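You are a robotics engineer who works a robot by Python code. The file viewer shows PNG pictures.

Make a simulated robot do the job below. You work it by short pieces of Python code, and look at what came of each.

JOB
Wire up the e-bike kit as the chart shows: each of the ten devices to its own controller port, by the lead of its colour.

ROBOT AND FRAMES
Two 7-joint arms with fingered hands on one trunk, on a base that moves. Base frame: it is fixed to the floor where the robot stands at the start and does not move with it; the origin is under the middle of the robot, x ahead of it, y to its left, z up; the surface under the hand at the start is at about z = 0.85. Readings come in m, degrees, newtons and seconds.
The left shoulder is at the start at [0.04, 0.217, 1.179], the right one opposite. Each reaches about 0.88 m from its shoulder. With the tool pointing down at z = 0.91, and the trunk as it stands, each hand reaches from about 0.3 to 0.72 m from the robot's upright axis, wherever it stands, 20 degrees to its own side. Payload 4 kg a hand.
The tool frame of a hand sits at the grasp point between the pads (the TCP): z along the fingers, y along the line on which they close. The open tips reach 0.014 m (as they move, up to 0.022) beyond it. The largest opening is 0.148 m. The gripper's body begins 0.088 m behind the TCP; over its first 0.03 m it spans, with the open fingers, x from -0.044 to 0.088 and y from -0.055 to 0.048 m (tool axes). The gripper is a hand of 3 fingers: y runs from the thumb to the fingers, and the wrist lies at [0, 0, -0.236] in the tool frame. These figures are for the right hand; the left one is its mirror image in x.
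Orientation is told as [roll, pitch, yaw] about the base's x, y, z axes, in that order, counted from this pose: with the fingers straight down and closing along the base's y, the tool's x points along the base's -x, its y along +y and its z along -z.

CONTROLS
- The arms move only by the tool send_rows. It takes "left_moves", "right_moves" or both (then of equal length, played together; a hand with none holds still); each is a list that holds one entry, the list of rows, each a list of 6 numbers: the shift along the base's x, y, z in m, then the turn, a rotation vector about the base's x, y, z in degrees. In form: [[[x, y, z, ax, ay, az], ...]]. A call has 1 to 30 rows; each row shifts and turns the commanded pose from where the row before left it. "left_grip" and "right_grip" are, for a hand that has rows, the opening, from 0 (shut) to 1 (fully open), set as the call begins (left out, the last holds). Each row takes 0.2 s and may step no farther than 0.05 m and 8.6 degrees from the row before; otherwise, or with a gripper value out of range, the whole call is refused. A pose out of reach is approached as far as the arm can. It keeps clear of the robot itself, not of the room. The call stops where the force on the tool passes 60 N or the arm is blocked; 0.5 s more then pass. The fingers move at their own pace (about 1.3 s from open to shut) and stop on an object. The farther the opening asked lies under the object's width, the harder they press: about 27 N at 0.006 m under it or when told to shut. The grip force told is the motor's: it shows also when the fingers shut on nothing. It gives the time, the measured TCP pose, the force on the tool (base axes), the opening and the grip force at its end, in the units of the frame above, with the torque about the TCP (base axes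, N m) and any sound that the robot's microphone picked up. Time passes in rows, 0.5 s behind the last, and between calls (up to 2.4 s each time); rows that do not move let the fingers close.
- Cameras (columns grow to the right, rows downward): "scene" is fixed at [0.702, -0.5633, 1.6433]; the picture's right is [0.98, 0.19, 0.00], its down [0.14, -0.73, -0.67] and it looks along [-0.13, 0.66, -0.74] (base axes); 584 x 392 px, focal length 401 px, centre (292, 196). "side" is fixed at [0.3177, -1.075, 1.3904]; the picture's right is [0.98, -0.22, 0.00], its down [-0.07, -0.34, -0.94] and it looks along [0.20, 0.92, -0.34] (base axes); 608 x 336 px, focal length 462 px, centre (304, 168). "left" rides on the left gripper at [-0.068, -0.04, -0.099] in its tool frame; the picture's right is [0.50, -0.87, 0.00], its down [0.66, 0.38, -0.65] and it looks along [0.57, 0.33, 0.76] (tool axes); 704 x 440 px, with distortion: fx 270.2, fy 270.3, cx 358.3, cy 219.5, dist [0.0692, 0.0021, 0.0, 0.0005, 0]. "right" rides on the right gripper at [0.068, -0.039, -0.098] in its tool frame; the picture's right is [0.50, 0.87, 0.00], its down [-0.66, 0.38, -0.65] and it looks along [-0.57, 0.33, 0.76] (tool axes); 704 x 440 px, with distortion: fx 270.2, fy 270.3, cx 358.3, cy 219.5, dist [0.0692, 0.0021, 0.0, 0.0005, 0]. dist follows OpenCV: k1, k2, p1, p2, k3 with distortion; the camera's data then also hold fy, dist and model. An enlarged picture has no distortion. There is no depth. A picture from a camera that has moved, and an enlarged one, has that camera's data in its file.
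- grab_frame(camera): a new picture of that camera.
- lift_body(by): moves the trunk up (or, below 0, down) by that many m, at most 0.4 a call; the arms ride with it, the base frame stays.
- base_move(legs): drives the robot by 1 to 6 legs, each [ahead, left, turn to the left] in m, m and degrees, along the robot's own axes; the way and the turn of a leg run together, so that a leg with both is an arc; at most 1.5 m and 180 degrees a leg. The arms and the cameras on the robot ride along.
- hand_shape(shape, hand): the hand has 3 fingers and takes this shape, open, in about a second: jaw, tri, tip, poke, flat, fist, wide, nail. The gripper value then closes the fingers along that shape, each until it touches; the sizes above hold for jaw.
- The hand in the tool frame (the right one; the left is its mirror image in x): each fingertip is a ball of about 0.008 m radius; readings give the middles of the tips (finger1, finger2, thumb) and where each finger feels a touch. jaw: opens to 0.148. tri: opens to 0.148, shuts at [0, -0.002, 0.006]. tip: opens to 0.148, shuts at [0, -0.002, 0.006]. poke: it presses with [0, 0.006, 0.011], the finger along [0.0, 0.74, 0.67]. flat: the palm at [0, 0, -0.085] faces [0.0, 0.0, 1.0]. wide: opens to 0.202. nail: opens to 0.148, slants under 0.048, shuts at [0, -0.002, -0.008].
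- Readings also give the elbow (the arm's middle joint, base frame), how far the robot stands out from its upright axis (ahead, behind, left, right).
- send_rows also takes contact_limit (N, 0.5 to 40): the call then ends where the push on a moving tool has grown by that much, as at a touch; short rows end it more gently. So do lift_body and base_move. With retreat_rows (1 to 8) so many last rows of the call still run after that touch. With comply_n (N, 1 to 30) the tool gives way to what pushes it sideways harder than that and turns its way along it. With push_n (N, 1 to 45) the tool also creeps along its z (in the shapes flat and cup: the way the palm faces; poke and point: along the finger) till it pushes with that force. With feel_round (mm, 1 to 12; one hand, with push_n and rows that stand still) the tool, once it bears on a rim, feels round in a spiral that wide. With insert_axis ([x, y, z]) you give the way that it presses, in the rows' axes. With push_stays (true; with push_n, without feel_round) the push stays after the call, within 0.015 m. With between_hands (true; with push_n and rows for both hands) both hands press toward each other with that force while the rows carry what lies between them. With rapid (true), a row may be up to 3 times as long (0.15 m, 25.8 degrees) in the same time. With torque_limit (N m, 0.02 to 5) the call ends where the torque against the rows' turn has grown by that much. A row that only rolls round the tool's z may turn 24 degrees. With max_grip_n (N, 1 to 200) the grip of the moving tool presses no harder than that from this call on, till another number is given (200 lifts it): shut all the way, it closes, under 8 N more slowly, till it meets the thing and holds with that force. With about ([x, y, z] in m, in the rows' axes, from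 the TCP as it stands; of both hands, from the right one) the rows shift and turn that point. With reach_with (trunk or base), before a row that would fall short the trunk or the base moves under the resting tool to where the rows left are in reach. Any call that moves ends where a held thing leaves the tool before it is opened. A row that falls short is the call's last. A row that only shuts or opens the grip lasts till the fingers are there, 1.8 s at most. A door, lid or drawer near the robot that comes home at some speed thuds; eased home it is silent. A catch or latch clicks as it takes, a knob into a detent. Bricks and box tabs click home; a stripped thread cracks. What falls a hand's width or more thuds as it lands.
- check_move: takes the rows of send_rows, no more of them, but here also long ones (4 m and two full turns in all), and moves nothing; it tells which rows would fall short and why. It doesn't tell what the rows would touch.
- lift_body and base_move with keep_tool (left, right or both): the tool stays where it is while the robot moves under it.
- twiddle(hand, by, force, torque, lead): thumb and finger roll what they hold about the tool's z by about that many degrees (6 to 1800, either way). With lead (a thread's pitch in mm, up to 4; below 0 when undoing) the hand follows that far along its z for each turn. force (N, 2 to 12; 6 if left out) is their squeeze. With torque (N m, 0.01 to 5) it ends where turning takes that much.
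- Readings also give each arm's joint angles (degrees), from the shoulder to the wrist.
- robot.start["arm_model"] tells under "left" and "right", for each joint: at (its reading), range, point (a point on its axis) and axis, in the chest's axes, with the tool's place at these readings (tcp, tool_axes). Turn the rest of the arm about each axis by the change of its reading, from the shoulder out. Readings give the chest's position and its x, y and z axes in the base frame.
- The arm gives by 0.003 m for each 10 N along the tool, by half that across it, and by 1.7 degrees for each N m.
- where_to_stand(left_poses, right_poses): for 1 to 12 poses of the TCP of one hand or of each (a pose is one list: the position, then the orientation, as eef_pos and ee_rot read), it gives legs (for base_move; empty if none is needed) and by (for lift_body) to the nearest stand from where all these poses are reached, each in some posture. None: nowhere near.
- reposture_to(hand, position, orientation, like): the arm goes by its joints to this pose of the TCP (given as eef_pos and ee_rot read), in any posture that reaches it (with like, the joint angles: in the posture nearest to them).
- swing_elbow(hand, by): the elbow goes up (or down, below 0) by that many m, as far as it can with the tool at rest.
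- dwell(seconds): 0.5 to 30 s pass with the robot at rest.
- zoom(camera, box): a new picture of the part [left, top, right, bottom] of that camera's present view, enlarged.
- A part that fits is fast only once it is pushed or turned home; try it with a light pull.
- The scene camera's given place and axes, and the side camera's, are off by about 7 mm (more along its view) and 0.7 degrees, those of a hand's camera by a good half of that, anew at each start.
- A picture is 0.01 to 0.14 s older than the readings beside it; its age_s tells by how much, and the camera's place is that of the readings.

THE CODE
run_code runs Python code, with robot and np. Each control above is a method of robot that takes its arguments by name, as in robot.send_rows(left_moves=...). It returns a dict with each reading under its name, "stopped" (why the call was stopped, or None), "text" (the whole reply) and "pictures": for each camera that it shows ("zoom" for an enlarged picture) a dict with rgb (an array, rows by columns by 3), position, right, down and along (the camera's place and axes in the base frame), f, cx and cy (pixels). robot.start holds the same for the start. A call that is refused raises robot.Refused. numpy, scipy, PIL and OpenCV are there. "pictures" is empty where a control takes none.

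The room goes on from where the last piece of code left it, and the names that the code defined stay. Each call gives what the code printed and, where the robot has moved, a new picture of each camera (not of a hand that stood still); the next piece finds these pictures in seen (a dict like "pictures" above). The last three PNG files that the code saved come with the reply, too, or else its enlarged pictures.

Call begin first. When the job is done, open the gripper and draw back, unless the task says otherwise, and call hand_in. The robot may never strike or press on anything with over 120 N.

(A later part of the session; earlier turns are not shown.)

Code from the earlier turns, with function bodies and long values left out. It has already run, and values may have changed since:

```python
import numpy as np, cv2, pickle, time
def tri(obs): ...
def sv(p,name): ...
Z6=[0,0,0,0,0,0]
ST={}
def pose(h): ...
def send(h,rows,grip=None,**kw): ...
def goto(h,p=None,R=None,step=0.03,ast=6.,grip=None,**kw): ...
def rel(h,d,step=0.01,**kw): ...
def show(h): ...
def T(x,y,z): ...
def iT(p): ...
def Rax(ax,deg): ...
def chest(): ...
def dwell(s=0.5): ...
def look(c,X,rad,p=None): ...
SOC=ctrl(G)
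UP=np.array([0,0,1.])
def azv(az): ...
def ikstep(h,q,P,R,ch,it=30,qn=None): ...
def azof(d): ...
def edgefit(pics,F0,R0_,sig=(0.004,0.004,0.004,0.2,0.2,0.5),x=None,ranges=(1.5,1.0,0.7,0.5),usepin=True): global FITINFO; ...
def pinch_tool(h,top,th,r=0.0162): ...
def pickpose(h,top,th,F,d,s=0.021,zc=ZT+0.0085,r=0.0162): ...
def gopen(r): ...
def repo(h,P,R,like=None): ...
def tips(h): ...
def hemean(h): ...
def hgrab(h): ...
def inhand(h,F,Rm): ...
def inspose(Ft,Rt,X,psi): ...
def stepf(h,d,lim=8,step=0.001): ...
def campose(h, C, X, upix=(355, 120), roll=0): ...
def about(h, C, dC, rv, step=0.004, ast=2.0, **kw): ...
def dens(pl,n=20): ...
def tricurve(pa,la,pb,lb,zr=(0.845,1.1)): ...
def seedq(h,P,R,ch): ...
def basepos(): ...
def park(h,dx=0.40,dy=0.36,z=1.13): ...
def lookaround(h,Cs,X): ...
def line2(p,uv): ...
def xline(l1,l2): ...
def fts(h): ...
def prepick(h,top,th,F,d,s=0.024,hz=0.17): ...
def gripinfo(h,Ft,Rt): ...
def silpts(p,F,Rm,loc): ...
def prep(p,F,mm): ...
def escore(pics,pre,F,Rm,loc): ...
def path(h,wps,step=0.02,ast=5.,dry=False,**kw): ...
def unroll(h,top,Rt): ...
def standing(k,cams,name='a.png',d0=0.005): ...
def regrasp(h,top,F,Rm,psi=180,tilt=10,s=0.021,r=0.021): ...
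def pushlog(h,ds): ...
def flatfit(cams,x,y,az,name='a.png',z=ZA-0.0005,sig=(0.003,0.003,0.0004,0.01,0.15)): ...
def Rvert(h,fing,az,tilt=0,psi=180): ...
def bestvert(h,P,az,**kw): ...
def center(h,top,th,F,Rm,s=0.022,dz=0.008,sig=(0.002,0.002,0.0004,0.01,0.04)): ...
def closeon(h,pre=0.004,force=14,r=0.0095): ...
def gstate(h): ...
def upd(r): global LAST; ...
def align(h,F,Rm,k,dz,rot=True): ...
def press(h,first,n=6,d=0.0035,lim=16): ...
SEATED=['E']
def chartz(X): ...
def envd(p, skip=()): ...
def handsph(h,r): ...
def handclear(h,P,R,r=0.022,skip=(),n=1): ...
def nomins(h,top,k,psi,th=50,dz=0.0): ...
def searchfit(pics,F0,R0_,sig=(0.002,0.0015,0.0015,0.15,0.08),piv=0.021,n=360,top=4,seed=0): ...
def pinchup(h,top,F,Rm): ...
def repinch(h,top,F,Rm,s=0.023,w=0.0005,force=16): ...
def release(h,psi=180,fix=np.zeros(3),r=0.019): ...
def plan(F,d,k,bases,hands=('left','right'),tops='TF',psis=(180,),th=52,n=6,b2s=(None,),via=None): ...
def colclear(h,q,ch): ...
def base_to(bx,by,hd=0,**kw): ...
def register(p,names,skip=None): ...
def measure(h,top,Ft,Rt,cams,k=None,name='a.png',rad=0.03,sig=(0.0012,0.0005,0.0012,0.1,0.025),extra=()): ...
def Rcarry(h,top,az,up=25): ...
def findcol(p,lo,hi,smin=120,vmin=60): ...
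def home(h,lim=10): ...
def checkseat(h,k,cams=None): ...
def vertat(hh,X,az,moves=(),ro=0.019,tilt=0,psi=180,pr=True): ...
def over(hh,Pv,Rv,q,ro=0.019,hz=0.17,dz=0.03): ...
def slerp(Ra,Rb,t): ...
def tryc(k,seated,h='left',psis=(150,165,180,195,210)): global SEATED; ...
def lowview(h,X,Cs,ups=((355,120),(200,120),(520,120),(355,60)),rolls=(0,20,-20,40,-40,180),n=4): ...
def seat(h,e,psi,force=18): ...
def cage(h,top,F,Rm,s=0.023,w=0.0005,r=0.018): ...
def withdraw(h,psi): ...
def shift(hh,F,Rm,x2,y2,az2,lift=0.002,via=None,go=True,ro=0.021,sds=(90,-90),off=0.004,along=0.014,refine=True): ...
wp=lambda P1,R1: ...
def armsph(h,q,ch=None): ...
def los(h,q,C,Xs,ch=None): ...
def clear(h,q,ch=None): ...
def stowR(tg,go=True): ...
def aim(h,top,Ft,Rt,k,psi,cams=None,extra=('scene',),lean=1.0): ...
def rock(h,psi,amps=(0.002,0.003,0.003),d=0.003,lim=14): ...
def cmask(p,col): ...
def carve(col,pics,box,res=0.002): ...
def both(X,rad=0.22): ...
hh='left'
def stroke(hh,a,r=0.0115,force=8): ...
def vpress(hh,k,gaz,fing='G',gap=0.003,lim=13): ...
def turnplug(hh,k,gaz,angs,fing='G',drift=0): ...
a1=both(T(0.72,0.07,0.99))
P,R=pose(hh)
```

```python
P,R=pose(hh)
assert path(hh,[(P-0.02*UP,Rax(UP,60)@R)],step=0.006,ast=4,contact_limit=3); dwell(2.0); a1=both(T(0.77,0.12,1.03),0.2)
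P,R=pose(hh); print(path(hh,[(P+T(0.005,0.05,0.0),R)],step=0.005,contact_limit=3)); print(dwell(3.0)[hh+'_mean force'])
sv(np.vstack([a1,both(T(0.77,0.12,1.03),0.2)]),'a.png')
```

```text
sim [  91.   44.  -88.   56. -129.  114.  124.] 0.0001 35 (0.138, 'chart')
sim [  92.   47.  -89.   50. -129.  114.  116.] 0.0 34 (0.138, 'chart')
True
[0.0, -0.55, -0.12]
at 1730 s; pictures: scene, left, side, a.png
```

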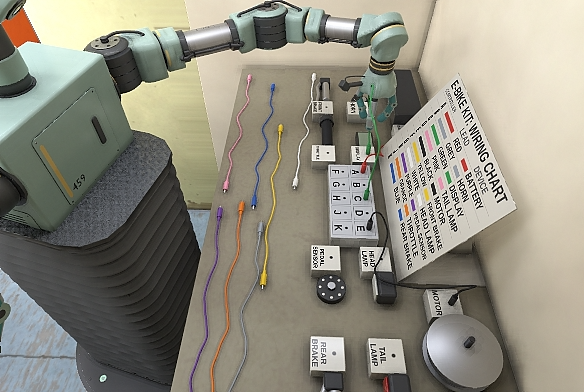

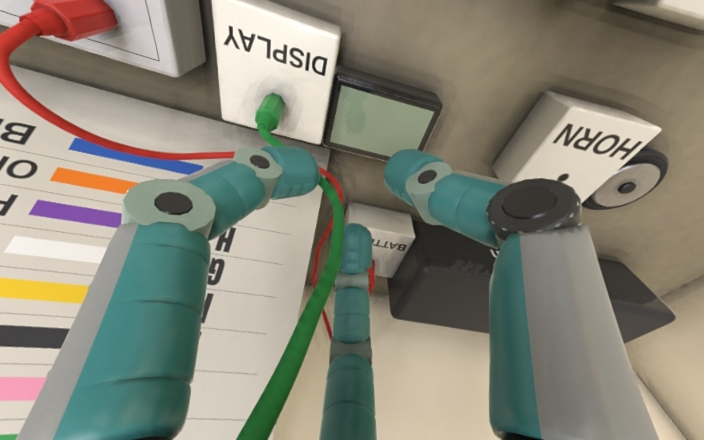

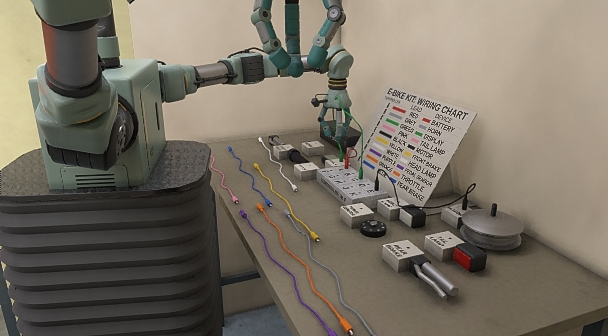

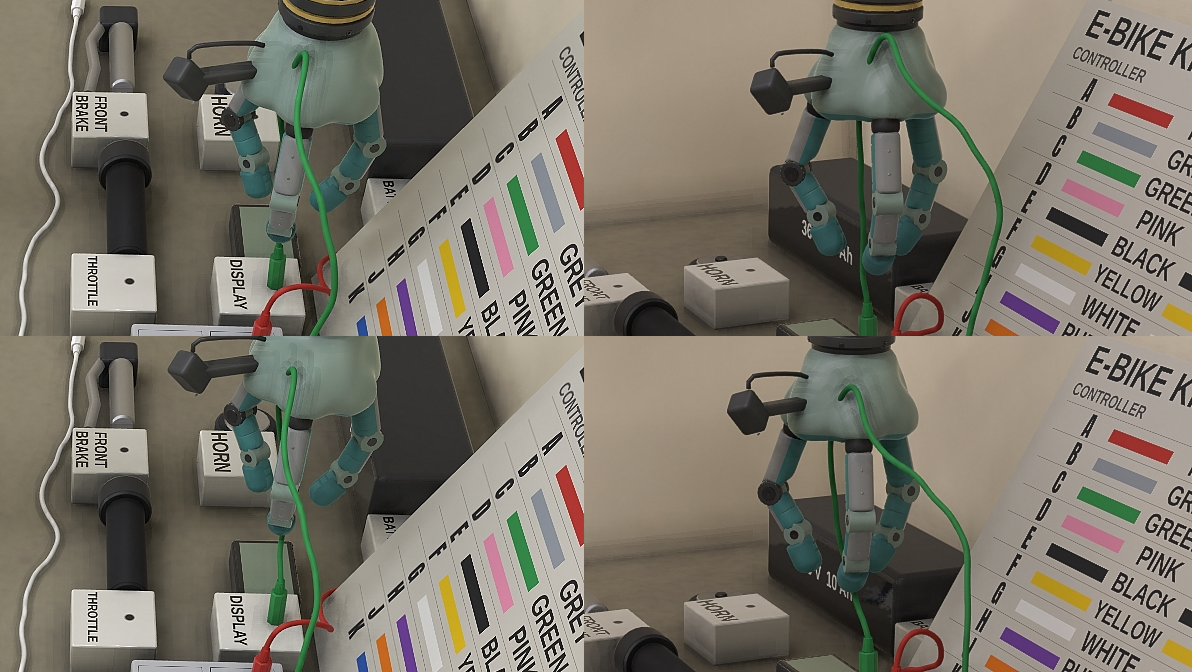

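```python
P,R=pose(hh)
print(path(hh,[(P+T(0,-0.015,-0.018),Rax(UP,48)@R)],step=0.005,ast=3,contact_limit=3)); print(dwell(3.0)[hh+'_mean force']); show(hh)
P,R=pose(hh); sv(np.vstack([both(P+0.09*UP,0.11),both(T(0.77,0.12,1.01),0.22)]),'a.png')
```

```text
sim [  87.   45.  -82.   51. -134.  115.  164.] 0.0002 8 (0.125, 'chart')
True
[0.12, 0.3, 0.89]
left p [0.7407, 0.3268, 0.9494] rpy [-0.5, 0.0, -77.7] F [-0.1, -0.4, -0.2] gap 0.0341 gf 0.1 q [86.4, 47.1, -79.3, 54.4, -135.9, 117.1, 165.4] elb [0.4599, 0.3568, 1.1659]
at 1738 s; pictures: scene, left, side, a.png
```

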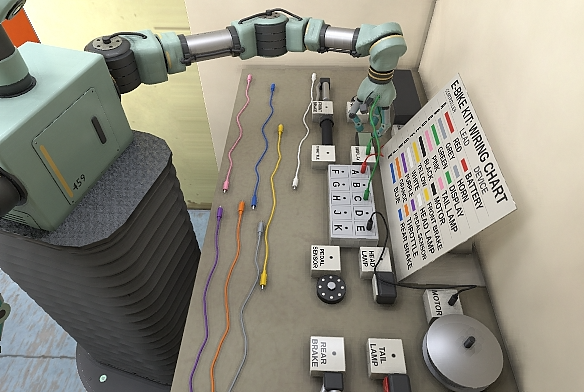

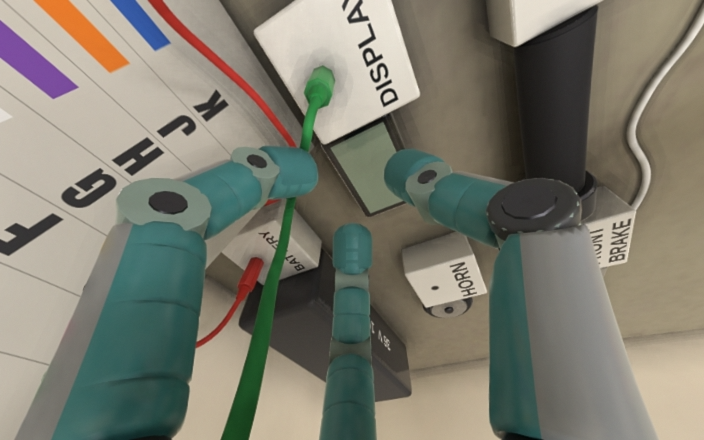

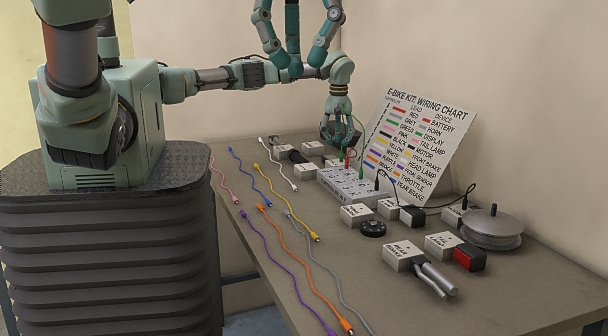

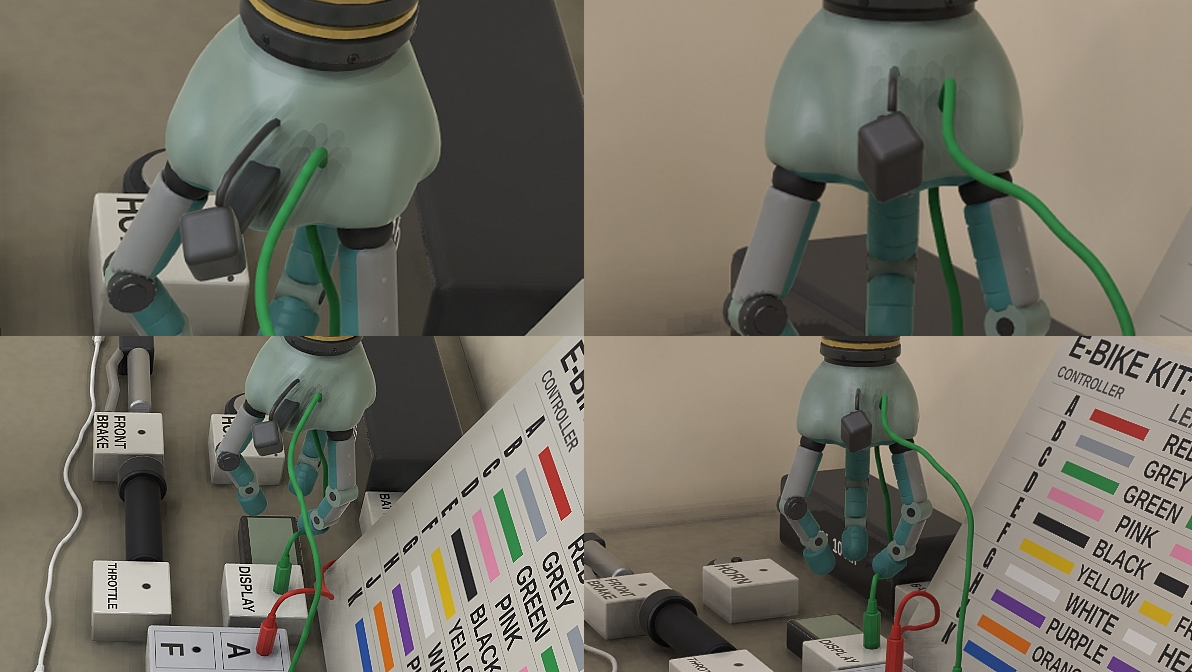

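```python
P,R=pose(hh); pa=look('scene',P+0.09*UP,0.11); pb=look('side',P+0.09*UP,0.11)
for nm,a,b in [('exit',(322,163+28),(945-584,103)),('apex',(320,152+28),(949-584,82)),('under',(314,232+28),(935-584,215)),('lower',(334,310+28),(954-584,310)),('out',(263,280+28),(1000-584,186))]:
    X_,e_=tri([(pa,a),(pb,b)]); v=R.T@(X_-P); print(nm,v.round(4),'r',round(np.hypot(*v[:2]),4),'az',round(np.degrees(np.arctan2(v[1],v[0]))),e_)
print(np.array(ST[hh+'_fingertips']))
print([k_ for k_ in robot.start.keys()])
print(robot.start['text'][:3000])
```

```text
exit [-0.0426 -0.0025 -0.1222] r 0.0427 az -177 [0.0004, 0.0004]
apex [-0.0499 -0.0057 -0.1314] r 0.0502 az -173 [0.0001, 0.0001]
under [-0.0212  0.0064 -0.0772] r 0.0222 az 163 [0.0007, 0.0007]
lower [-0.015   0.0204 -0.0387] r 0.0254 az 126 [0.0004, 0.0004]
out [-0.1048 -0.0245 -0.1131] r 0.1077 az -167 [0.008, 0.008]
[[-0.0217  0.0136  0.0061]
 [ 0.0222  0.0117  0.0063]
 [-0.0001 -0.0248  0.0056]]
['stopped', 'text', 'time_s', 'left_eef_pos', 'left_ee_rot', 'left_force', 'left_torque', 'left_finger_gap', 'left_gripper_force', 'left_shape', 'left_fingertips', 'left_joint angles', 'left_elbow', 'right_eef_pos', 'right_ee_rot', 'right_force', 'right_torque', 'right_finger_gap', 'right_gripper_force', 'right_shape', 'right_fingertips', 'right_joint angles', 'right_elbow', 'trunk travel left (down, up)', 'robot x, y, heading', 'stands out', 'chest position', 'chest axes', 'pictures', 'arm_model']
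time_s: 0.0
left_eef_pos: [0.3773, 0.2521, 1.1002]
left_ee_rot: [0.0, 0.1, 0.1]
left_force: [-0.3, -0.7, -0.1]
left_torque: [-0.02, -0.02, 0.0]
left_finger_gap: 0.1478
left_gripper_force: 0.0
left_shape: jaw
left_fingertips: [[-0.0717, 0.0404, 0.0055], [0.0715, 0.0411, 0.0054], [-0.0001, -0.082, 0.0054]]
left_joint angles: [109.6, 54.4, -82.2, 122.8, -114.0, 129.6, -64.9]
left_elbow: [0.262, 0.4973, 1.26]
right_eef_pos: [0.4418, -0.0929, 1.1675]
right_ee_rot: [0.0, 0.2, 0.0]
right_force: [0.6, 0.0, 0.4]
right_torque: [0.02, 0.0, -0.05]
right_finger_gap: 0.1478
right_gripper_force: 0.1
right_shape: jaw
right_fingertips: [[0.071, 0.0419, 0.0061], [-0.0709, 0.0417, 0.0057], [-0.0003, -0.0817, 0.0057]]
right_joint angles: [115.0, 25.6, -83.0, 97.6, -112.1, 130.6, 119.2]
right_elbow: [0.3488, -0.3487, 1.3264]
trunk travel left (down, up): [-0.35, 0.156]
robot x, y, heading: [-0.0034, 0.0005, -0.1]
stands out: [0.525, 0.276, 0.564, 0.412]
chest position: [0.0048, 0.0014, 1.1782]
chest axes: [[1.0, 0.0, -0.0042], [0.0, 1.0, -0.0008], [0.0042, 0.0008, 1.0]]
at 1738 s; pictures: 2310_zoom.png, 2312_zoom.png
```

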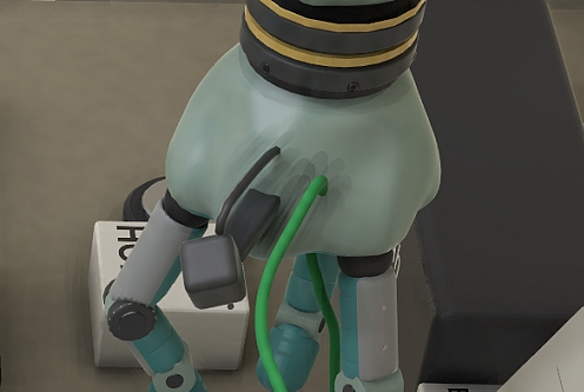

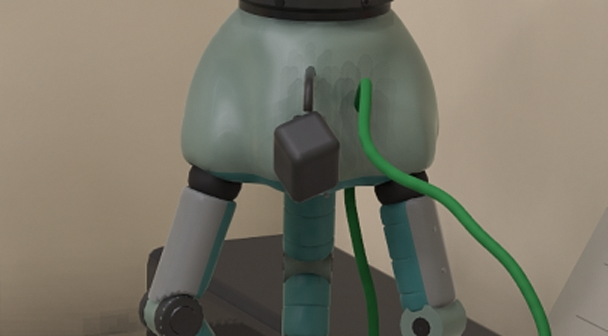

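```python
send(hh,[[0,0,0.002,0,0,0]]*6,grip=gopen(0.062)); print(dwell(2.0)[hh+'_mean force'],handclear(hh,*pose(hh),0.062)); a1=both(T(0.77,0.14,1.01),0.2)
r=rel(hh,T(-0.005,0.035,0.0),step=0.004,contact_limit=2.5); print(dwell(3.0)[hh+'_mean force'])
sv(np.vstack([a1,both(T(0.77,0.14,1.01),0.2)]),'a.png')
```

```text
[-2.07, 0.79, -1.14] (0.0377, 'f2tip', 'plugDISP')
[-0.41, -0.4, -0.32]
at 1747 s; pictures: scene, left, side, a.png
```

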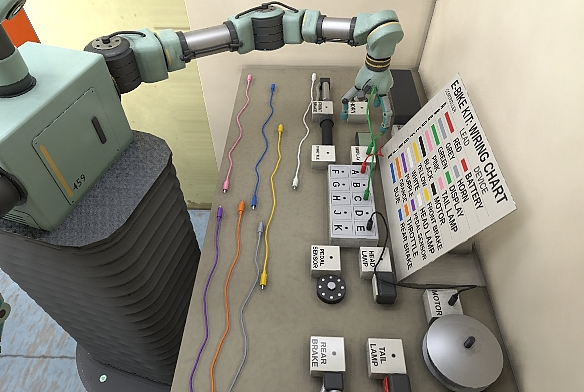

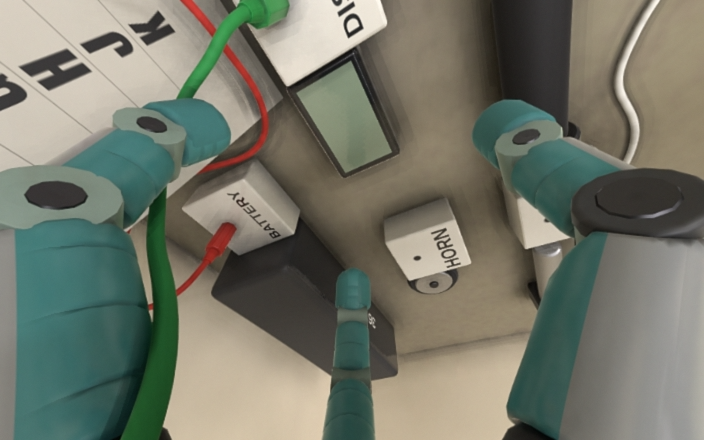

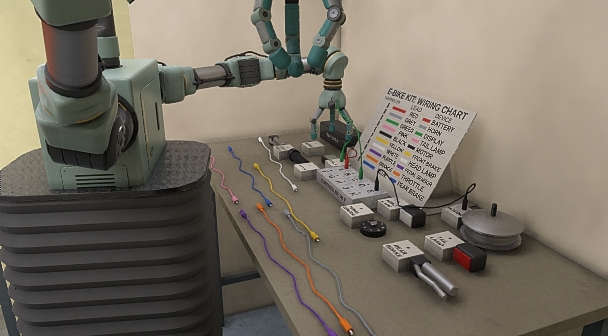

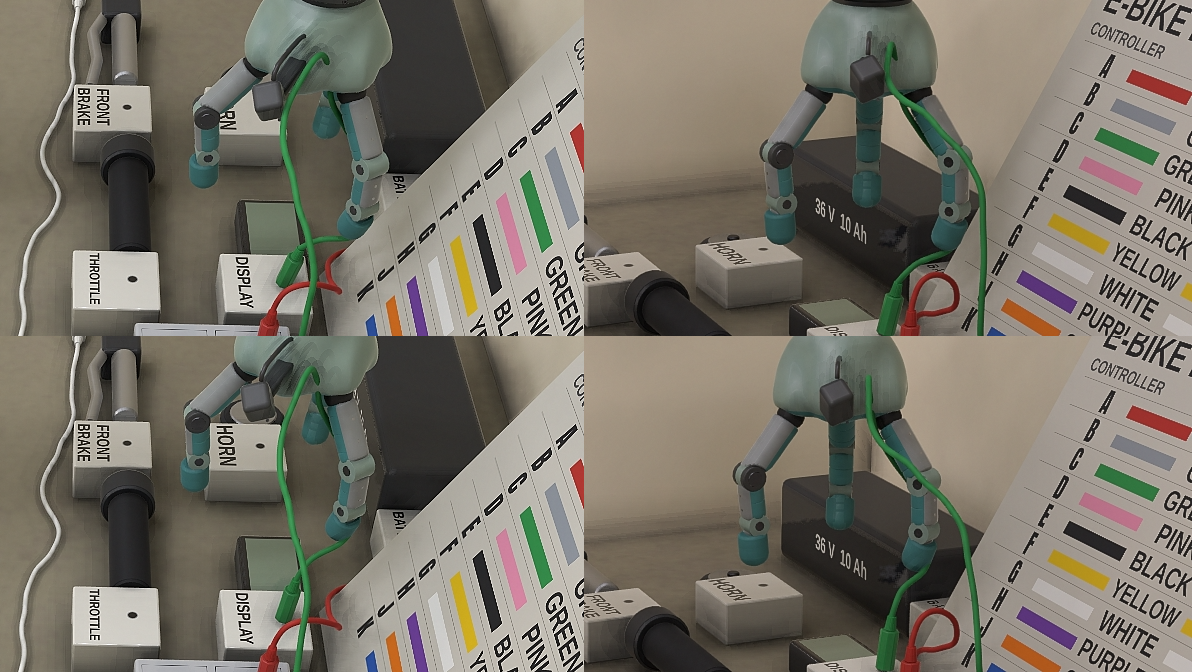

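```python
P,R=pose(hh); print(iT(P))
send(hh,[[float(v) for v in T(-0.001,-0.002,0)]+[0,0,-4]]*6,grip=gopen(0.04))
P1_=np.r_[SOC['DISP'][:2],0.968]+T(-0.004,0,0)
print(path(hh,[(P1_,Rax(UP,-55)@R)],step=0.005,ast=3,contact_limit=2.5)); print(dwell(3.0)[hh+'_mean force']); a1=both(T(0.77,0.14,1.0),0.2)
sv(a1,'a.png')
```

```text
[0.7793 0.2383 0.9615]
sim [  92.   45.  -89.   58. -128.  114.  118.] 0.0 33 (0.145, 'chart')
True
[-0.16, -0.07, -0.02]
at 1755 s; pictures: scene, left, side, a.png
```

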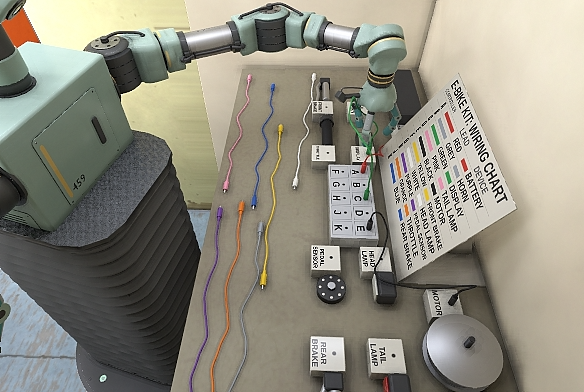

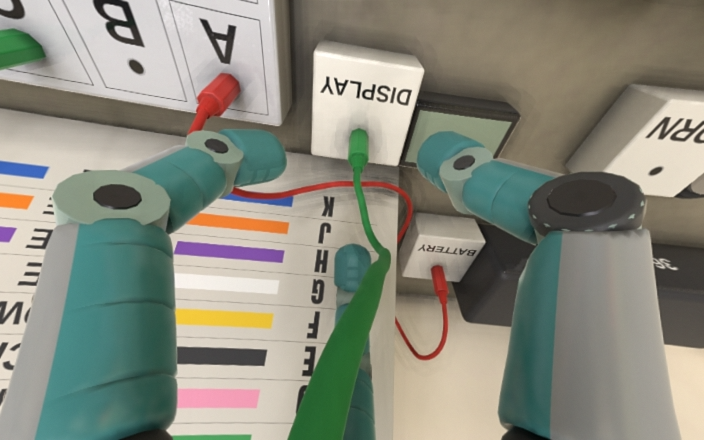

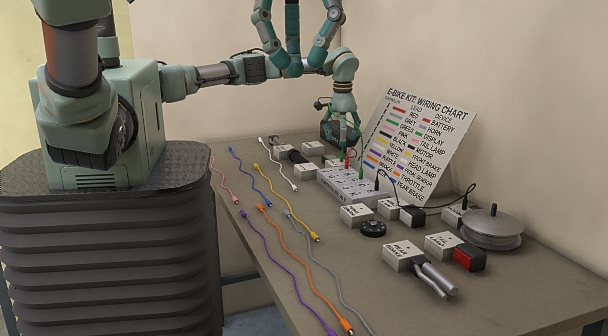

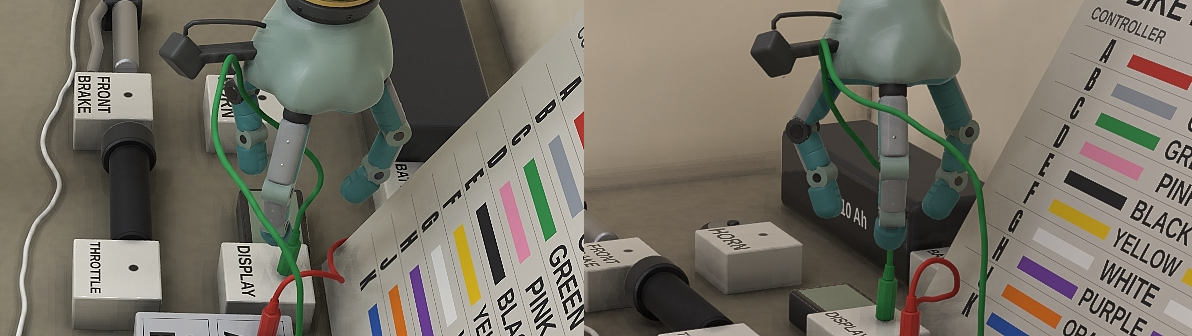

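```python
r=send(hh,[[0,0,0.004,0,0,0]]*6,grip=gopen(0.052),contact_limit=2.5)
r=rel(hh,[0,0,0.05],step=0.005,contact_limit=2.2); print(dwell(2.0)[hh+'_mean force'],iT(pose(hh)[0])); sv(both(T(0.77,0.12,1.04),0.22),'a.png')
```

```text
[-0.08, -0.03, -0.03] [0.7798 0.1611 1.0412]
at 1761 s; pictures: scene, left, side, a.png
```

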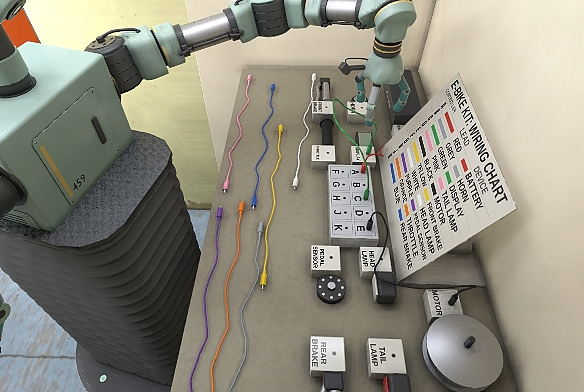

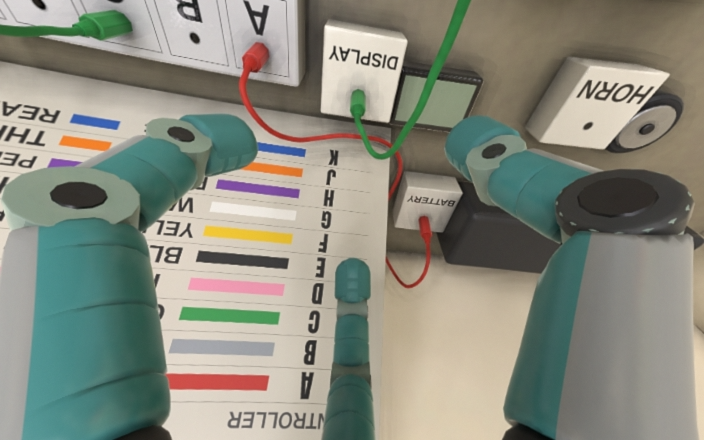

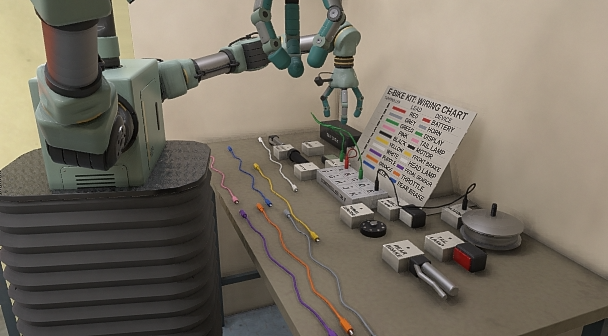

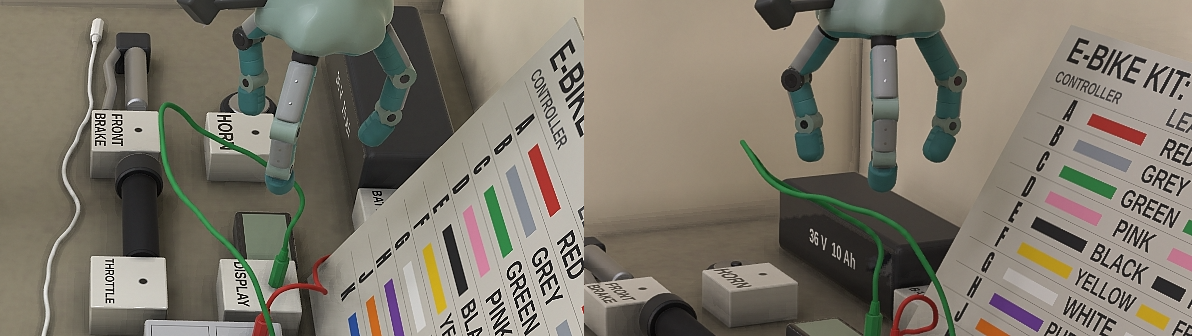

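```python
r=rel(hh,T(0.0,0.02,0.09),step=0.01,contact_limit=3); dwell(8.0)
a1=both(T(0.74,0.08,1.0),0.22)
checkseat(hh,'C',['scene','side']); checkseat(hh,'DISP',['scene','side']); sv(a1,'b.png')
```

```text
C face-hole mm [ 0.2  0.2 -0.3] d [ 0.002  0.034 -0.999] 202 [84, 113]
DISP face-hole mm [0.6 0.4 1.3] d [-0.066  0.005 -0.998] 201 [103, 118]
at 1773 s; pictures: scene, left, side, a.png, b.png
```

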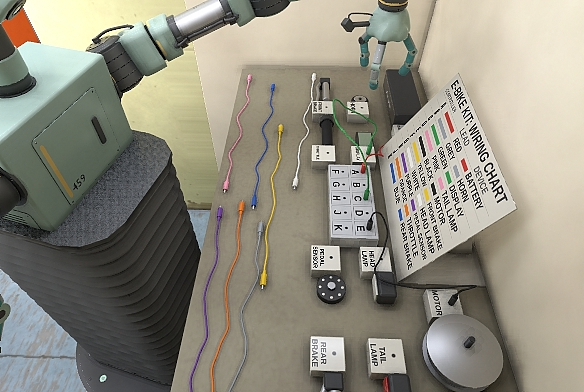

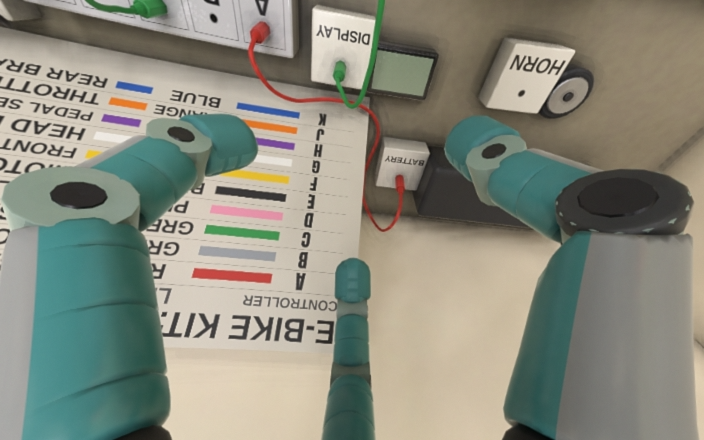

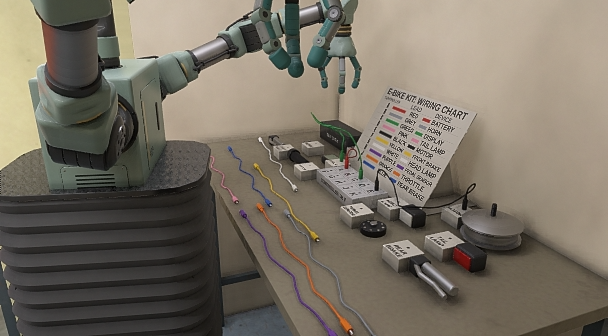

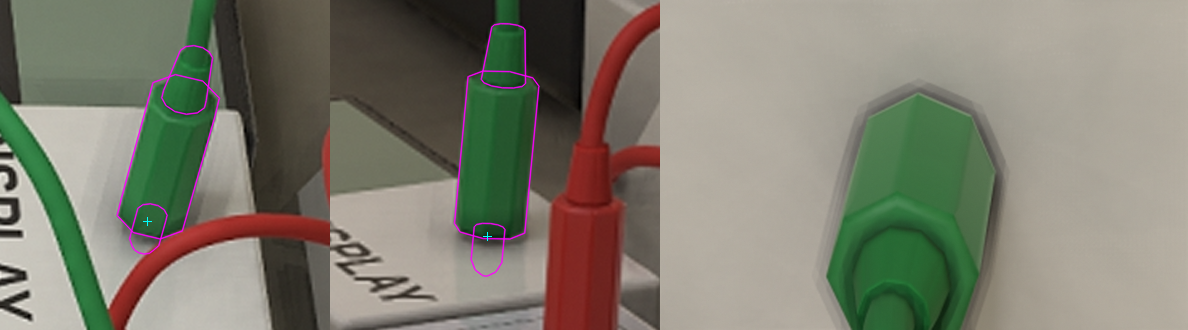

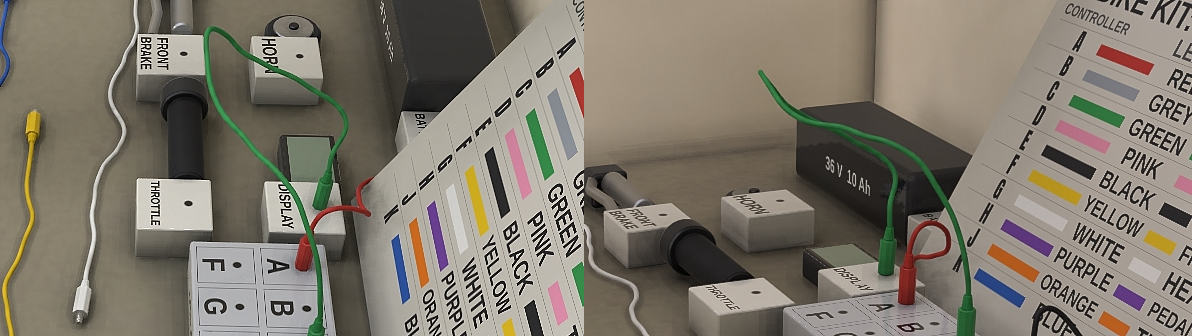

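```python
def topress(h,k,psi,back=0.09,up=0.035,ro=0.02):
    X,Ri=nomins(h,'T',k,psi,52); X=X+0.002*UP; q=seedq(h,X,Ri,chest()); P0=X+back*azv(psi)+up*UP
    q2,e_=ikstep(h,q,P0+0.08*azv(psi)+0.05*UP,Ri,chest()); print(q.round(0),clear(h,q),clear(h,q2))
    assert clear(h,q)[0]>0.02 and clear(h,q2)[0]>0.02
    send(h,[Z6],grip=gopen(ro)); repo(h,P0+0.08*azv(psi)+0.05*UP,Ri,q2)
    assert path(h,[(P0,Ri)],step=0.015)
    assert path(h,[(X+0.012*azv(psi)+0.002*UP,Ri)],step=0.006,contact_limit=3); dwell()
h='left'; k='DISP'; psi=180
P,R=pose(h); assert path(h,[(T(0.56,0.25,1.17),R)],step=0.03)
topress(h,k,psi)
F,Rm=standing(k,['side',h],d0=0.001); sv(both(T(0.74,0.12,0.98),0.2),'b.png')
```

```text
sim [ 142.   72. -111.  102. -132.  151.  112.] 0.0002 13 (0.14, 'wall')
[ 100.   62. -120.  103. -146.   60. -121.] (0.126, 'cableA') (0.124, 'wall')
sim [ 104.   72. -118.  125. -155.   77. -121.] 0.0001 8 (0.148, 'wall')
sim [  97.   64. -116.  106. -149.   64. -122.] 0.0 11 (0.136, 'cableA')
reg [None, None]
DISP face-hole mm [ 0.4 -0.   1.7] d [-0.046  0.02  -0.999] 119 [44, 96]
at 1790 s; pictures: scene, left, side, a.png, b.png
```

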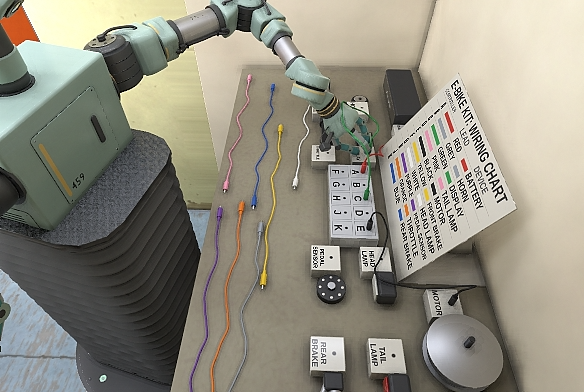

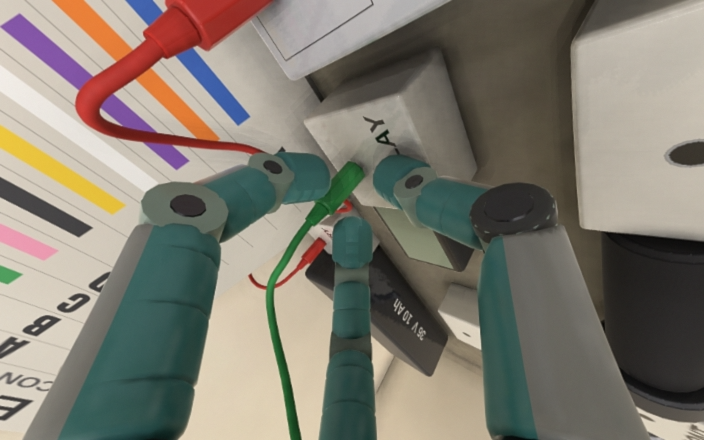

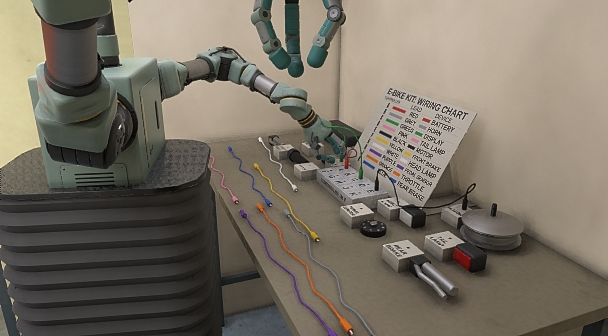

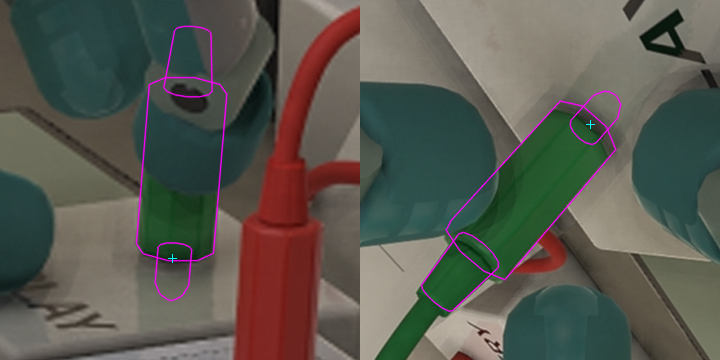

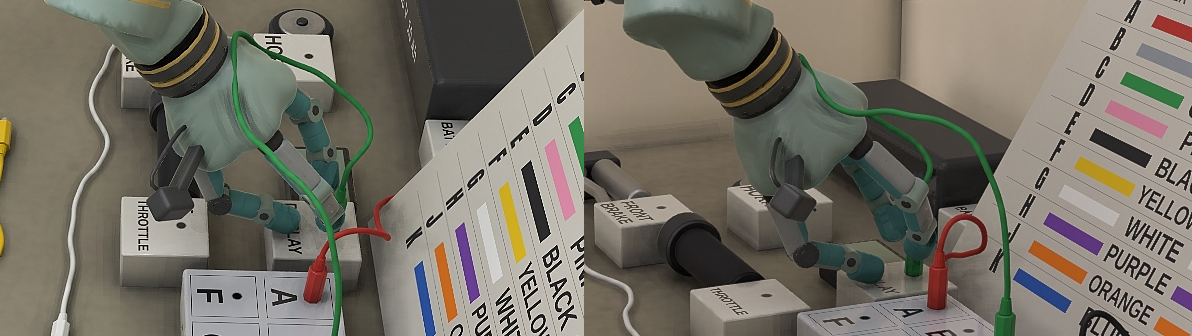

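```python
repinch(h,'T',F,Rm,s=0.022,w=0.0025,force=18)
top_=F-0.022*Rm[:,0]; fix=SOC[k]-top_; fix[2]=0
r=send(h,[[float(v) for v in fix/2]+[0,0,0]]*2); home(h,lim=11); release(h,psi); checkseat(h,k,[h,'side'])
r=rel(h,0.08*azv(psi)+0.025*UP,step=0.008,contact_limit=3); r=rel(h,0.08*azv(psi)+0.06*UP,step=0.02); dwell(2.0); sv(both(T(0.74,0.08,1.0),0.22),'b.png')
```

```text
move [11.3  0.6 -3.9]
1793.4 gf 18.2 gap 0.0118 [[-0.0107, 0.003, 0.0053], [0.0111, 0.0041, 0.0058], [0.0001, -0.0071, 0.0017]] [[-0.006, 0.0053, 0.0057], [0.0069, 0.0053, 0.0063], [0.0, -0.0031, 0.0055]]
[0.0851 0.0875 0.4   ]
home [0.7731 0.1652 0.9061] [0.2 1.3 3.6] True
home [0.7726 0.1649 0.9057] [0.7 0.9 7. ] True
home [0.7734 0.165  0.9039] [-0.3  1.   8.9] True
unloaded [-1.4  0.1  5. ]
[ 0.7 -0.4  1.9] [None, None, [0.0008, -0.02, 0.0145]]
DISP face-hole mm [0.1 0.8 0.2] d [ 0.008 -0.02  -1.   ] 116 [80, 51]
STOPPED: stopped in row 11 (left hand): the force on the tool changed by as much as was asked; the commanded pose now lies on the row's line, as far along as the tool got
  >> heard: pop
at 1809 s; pictures: scene, left, side, a.png, b.png
```

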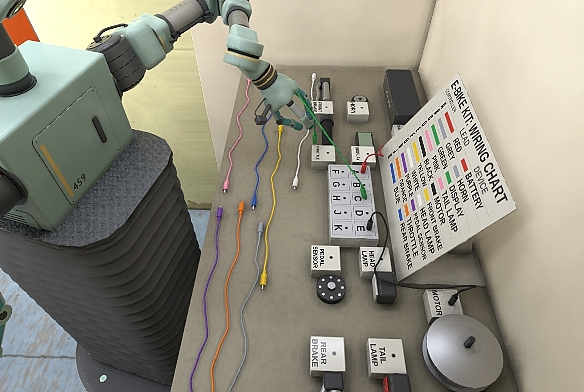

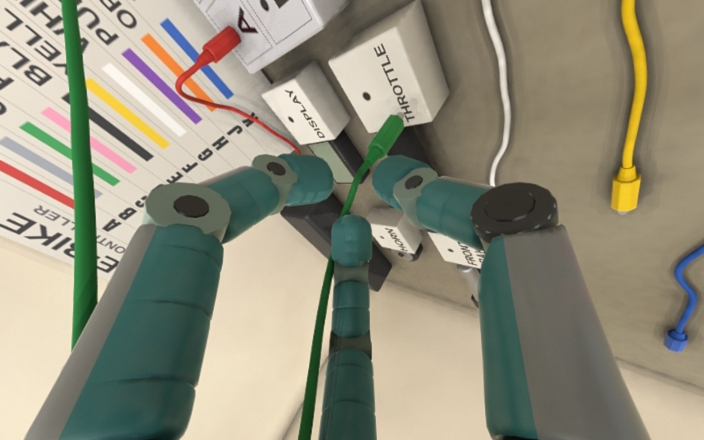

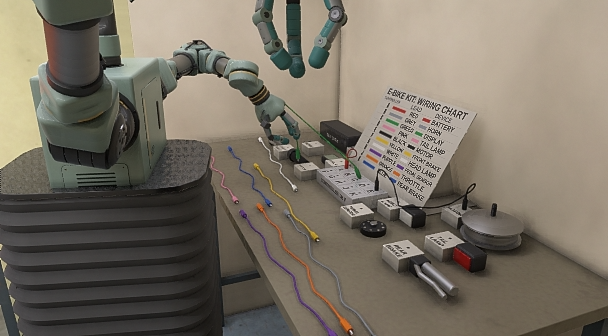

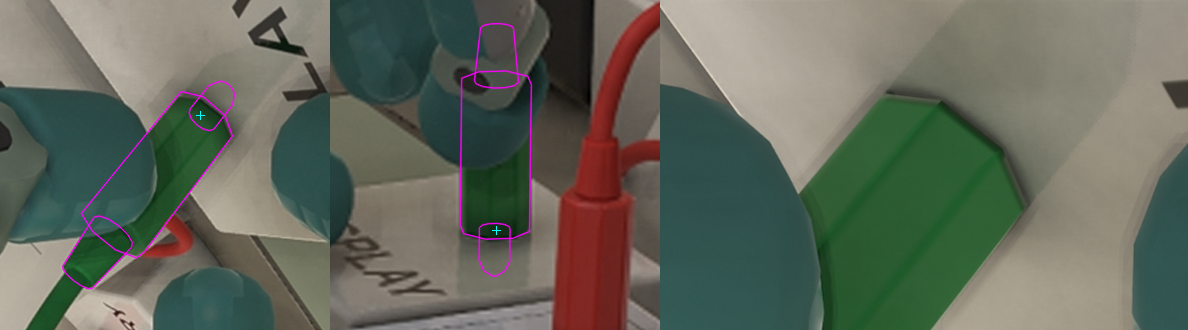

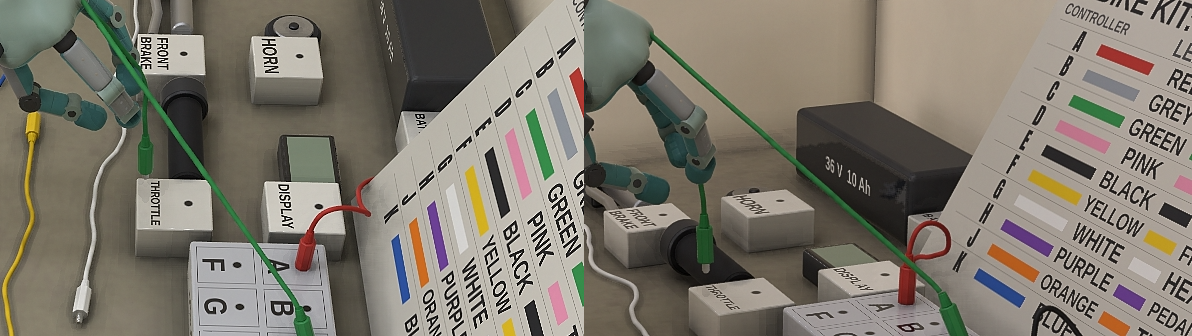

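```python
SEATED.remove('DISP')
print(dwell()[h+'_mean force'])
rel(h,T(0.02,-0.025,-0.0),step=0.008); print(dwell(1.0)[h+'_mean force']); P,R=pose(h); print(iT(P))
sv(np.vstack([both(P-0.11*R[:,2],0.12),both(T(0.66,0.1,0.98),0.24)]),'b.png'); checkseat(h,'C',['scene','side'])
```

```text
[11.38, -6.39, -11.28]
  >> heard: pop
[0.05, 0.05, -0.28]
[0.6236 0.1407 0.9975]
C face-hole mm [0.2 0.1 6.2] d [-0.017 -0.028 -0.999] 11 [26, 14]
at 1816 s; pictures: scene, left, side, b.png, a.png
```

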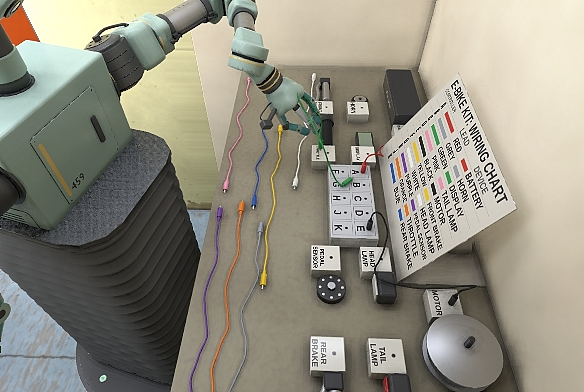

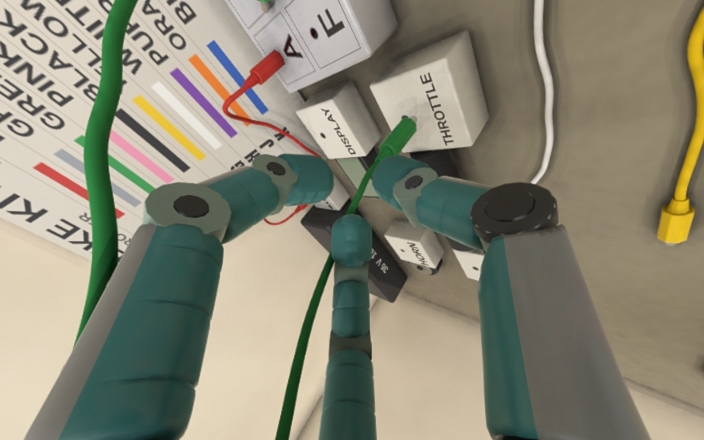

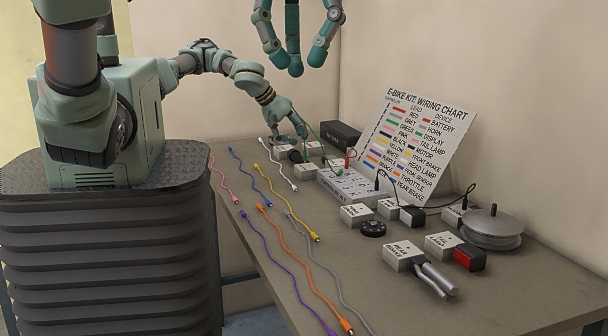

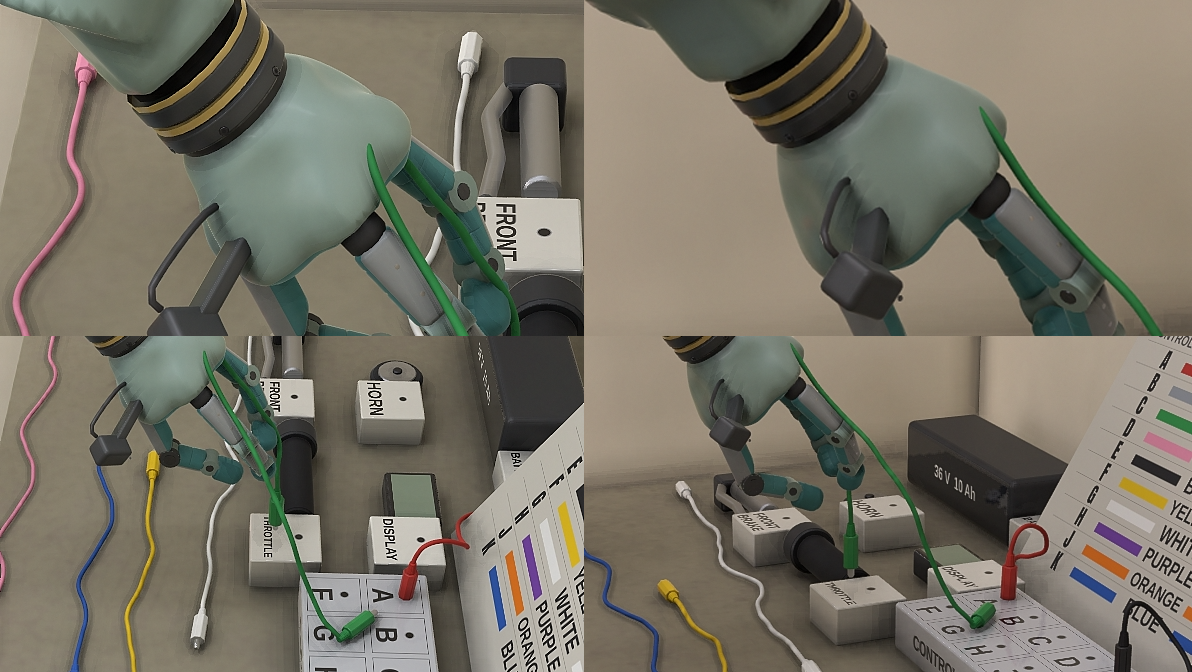

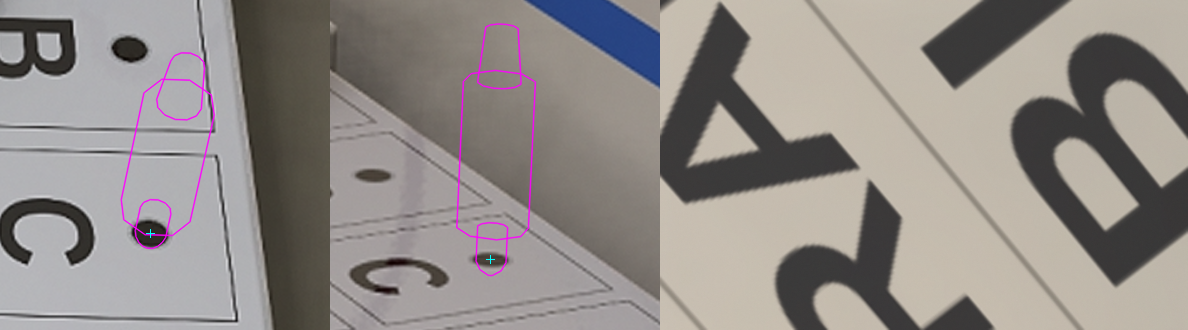

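```python
SEATED.remove('C')
class Halt(Exception): pass
def must(r):
    ok=r if isinstance(r,bool) else not r['stopped']
    if not ok: raise Halt()
P,R=pose(h)
must(path(h,[(P+T(-0.01,-0.05,0.10),R),(P+T(-0.02,-0.12,0.19),R)],step=0.012,contact_limit=3)); dwell(3.0); show(h)
P,R=pose(h); sv(np.vstack([both(P-0.11*R[:,2],0.12),both(P-0.12*UP,0.3)]),'b.png')
```

```text
sim [ 130.   48.  -98.  128. -131.  114. -126.] 0.0001 4 (0.184, 'wall')
left p [0.5928, 0.1159, 1.1853] rpy [37.9, 0.2, -81.0] F [-0.7, 0.3, -0.4] gap 0.0233 gf 0.1 q [130.6, 48.2, -98.0, 129.0, -130.7, 114.1, -125.4] elb [0.3959, 0.3688, 1.3507]
at 1829 s; pictures: scene, left, side, b.png
```

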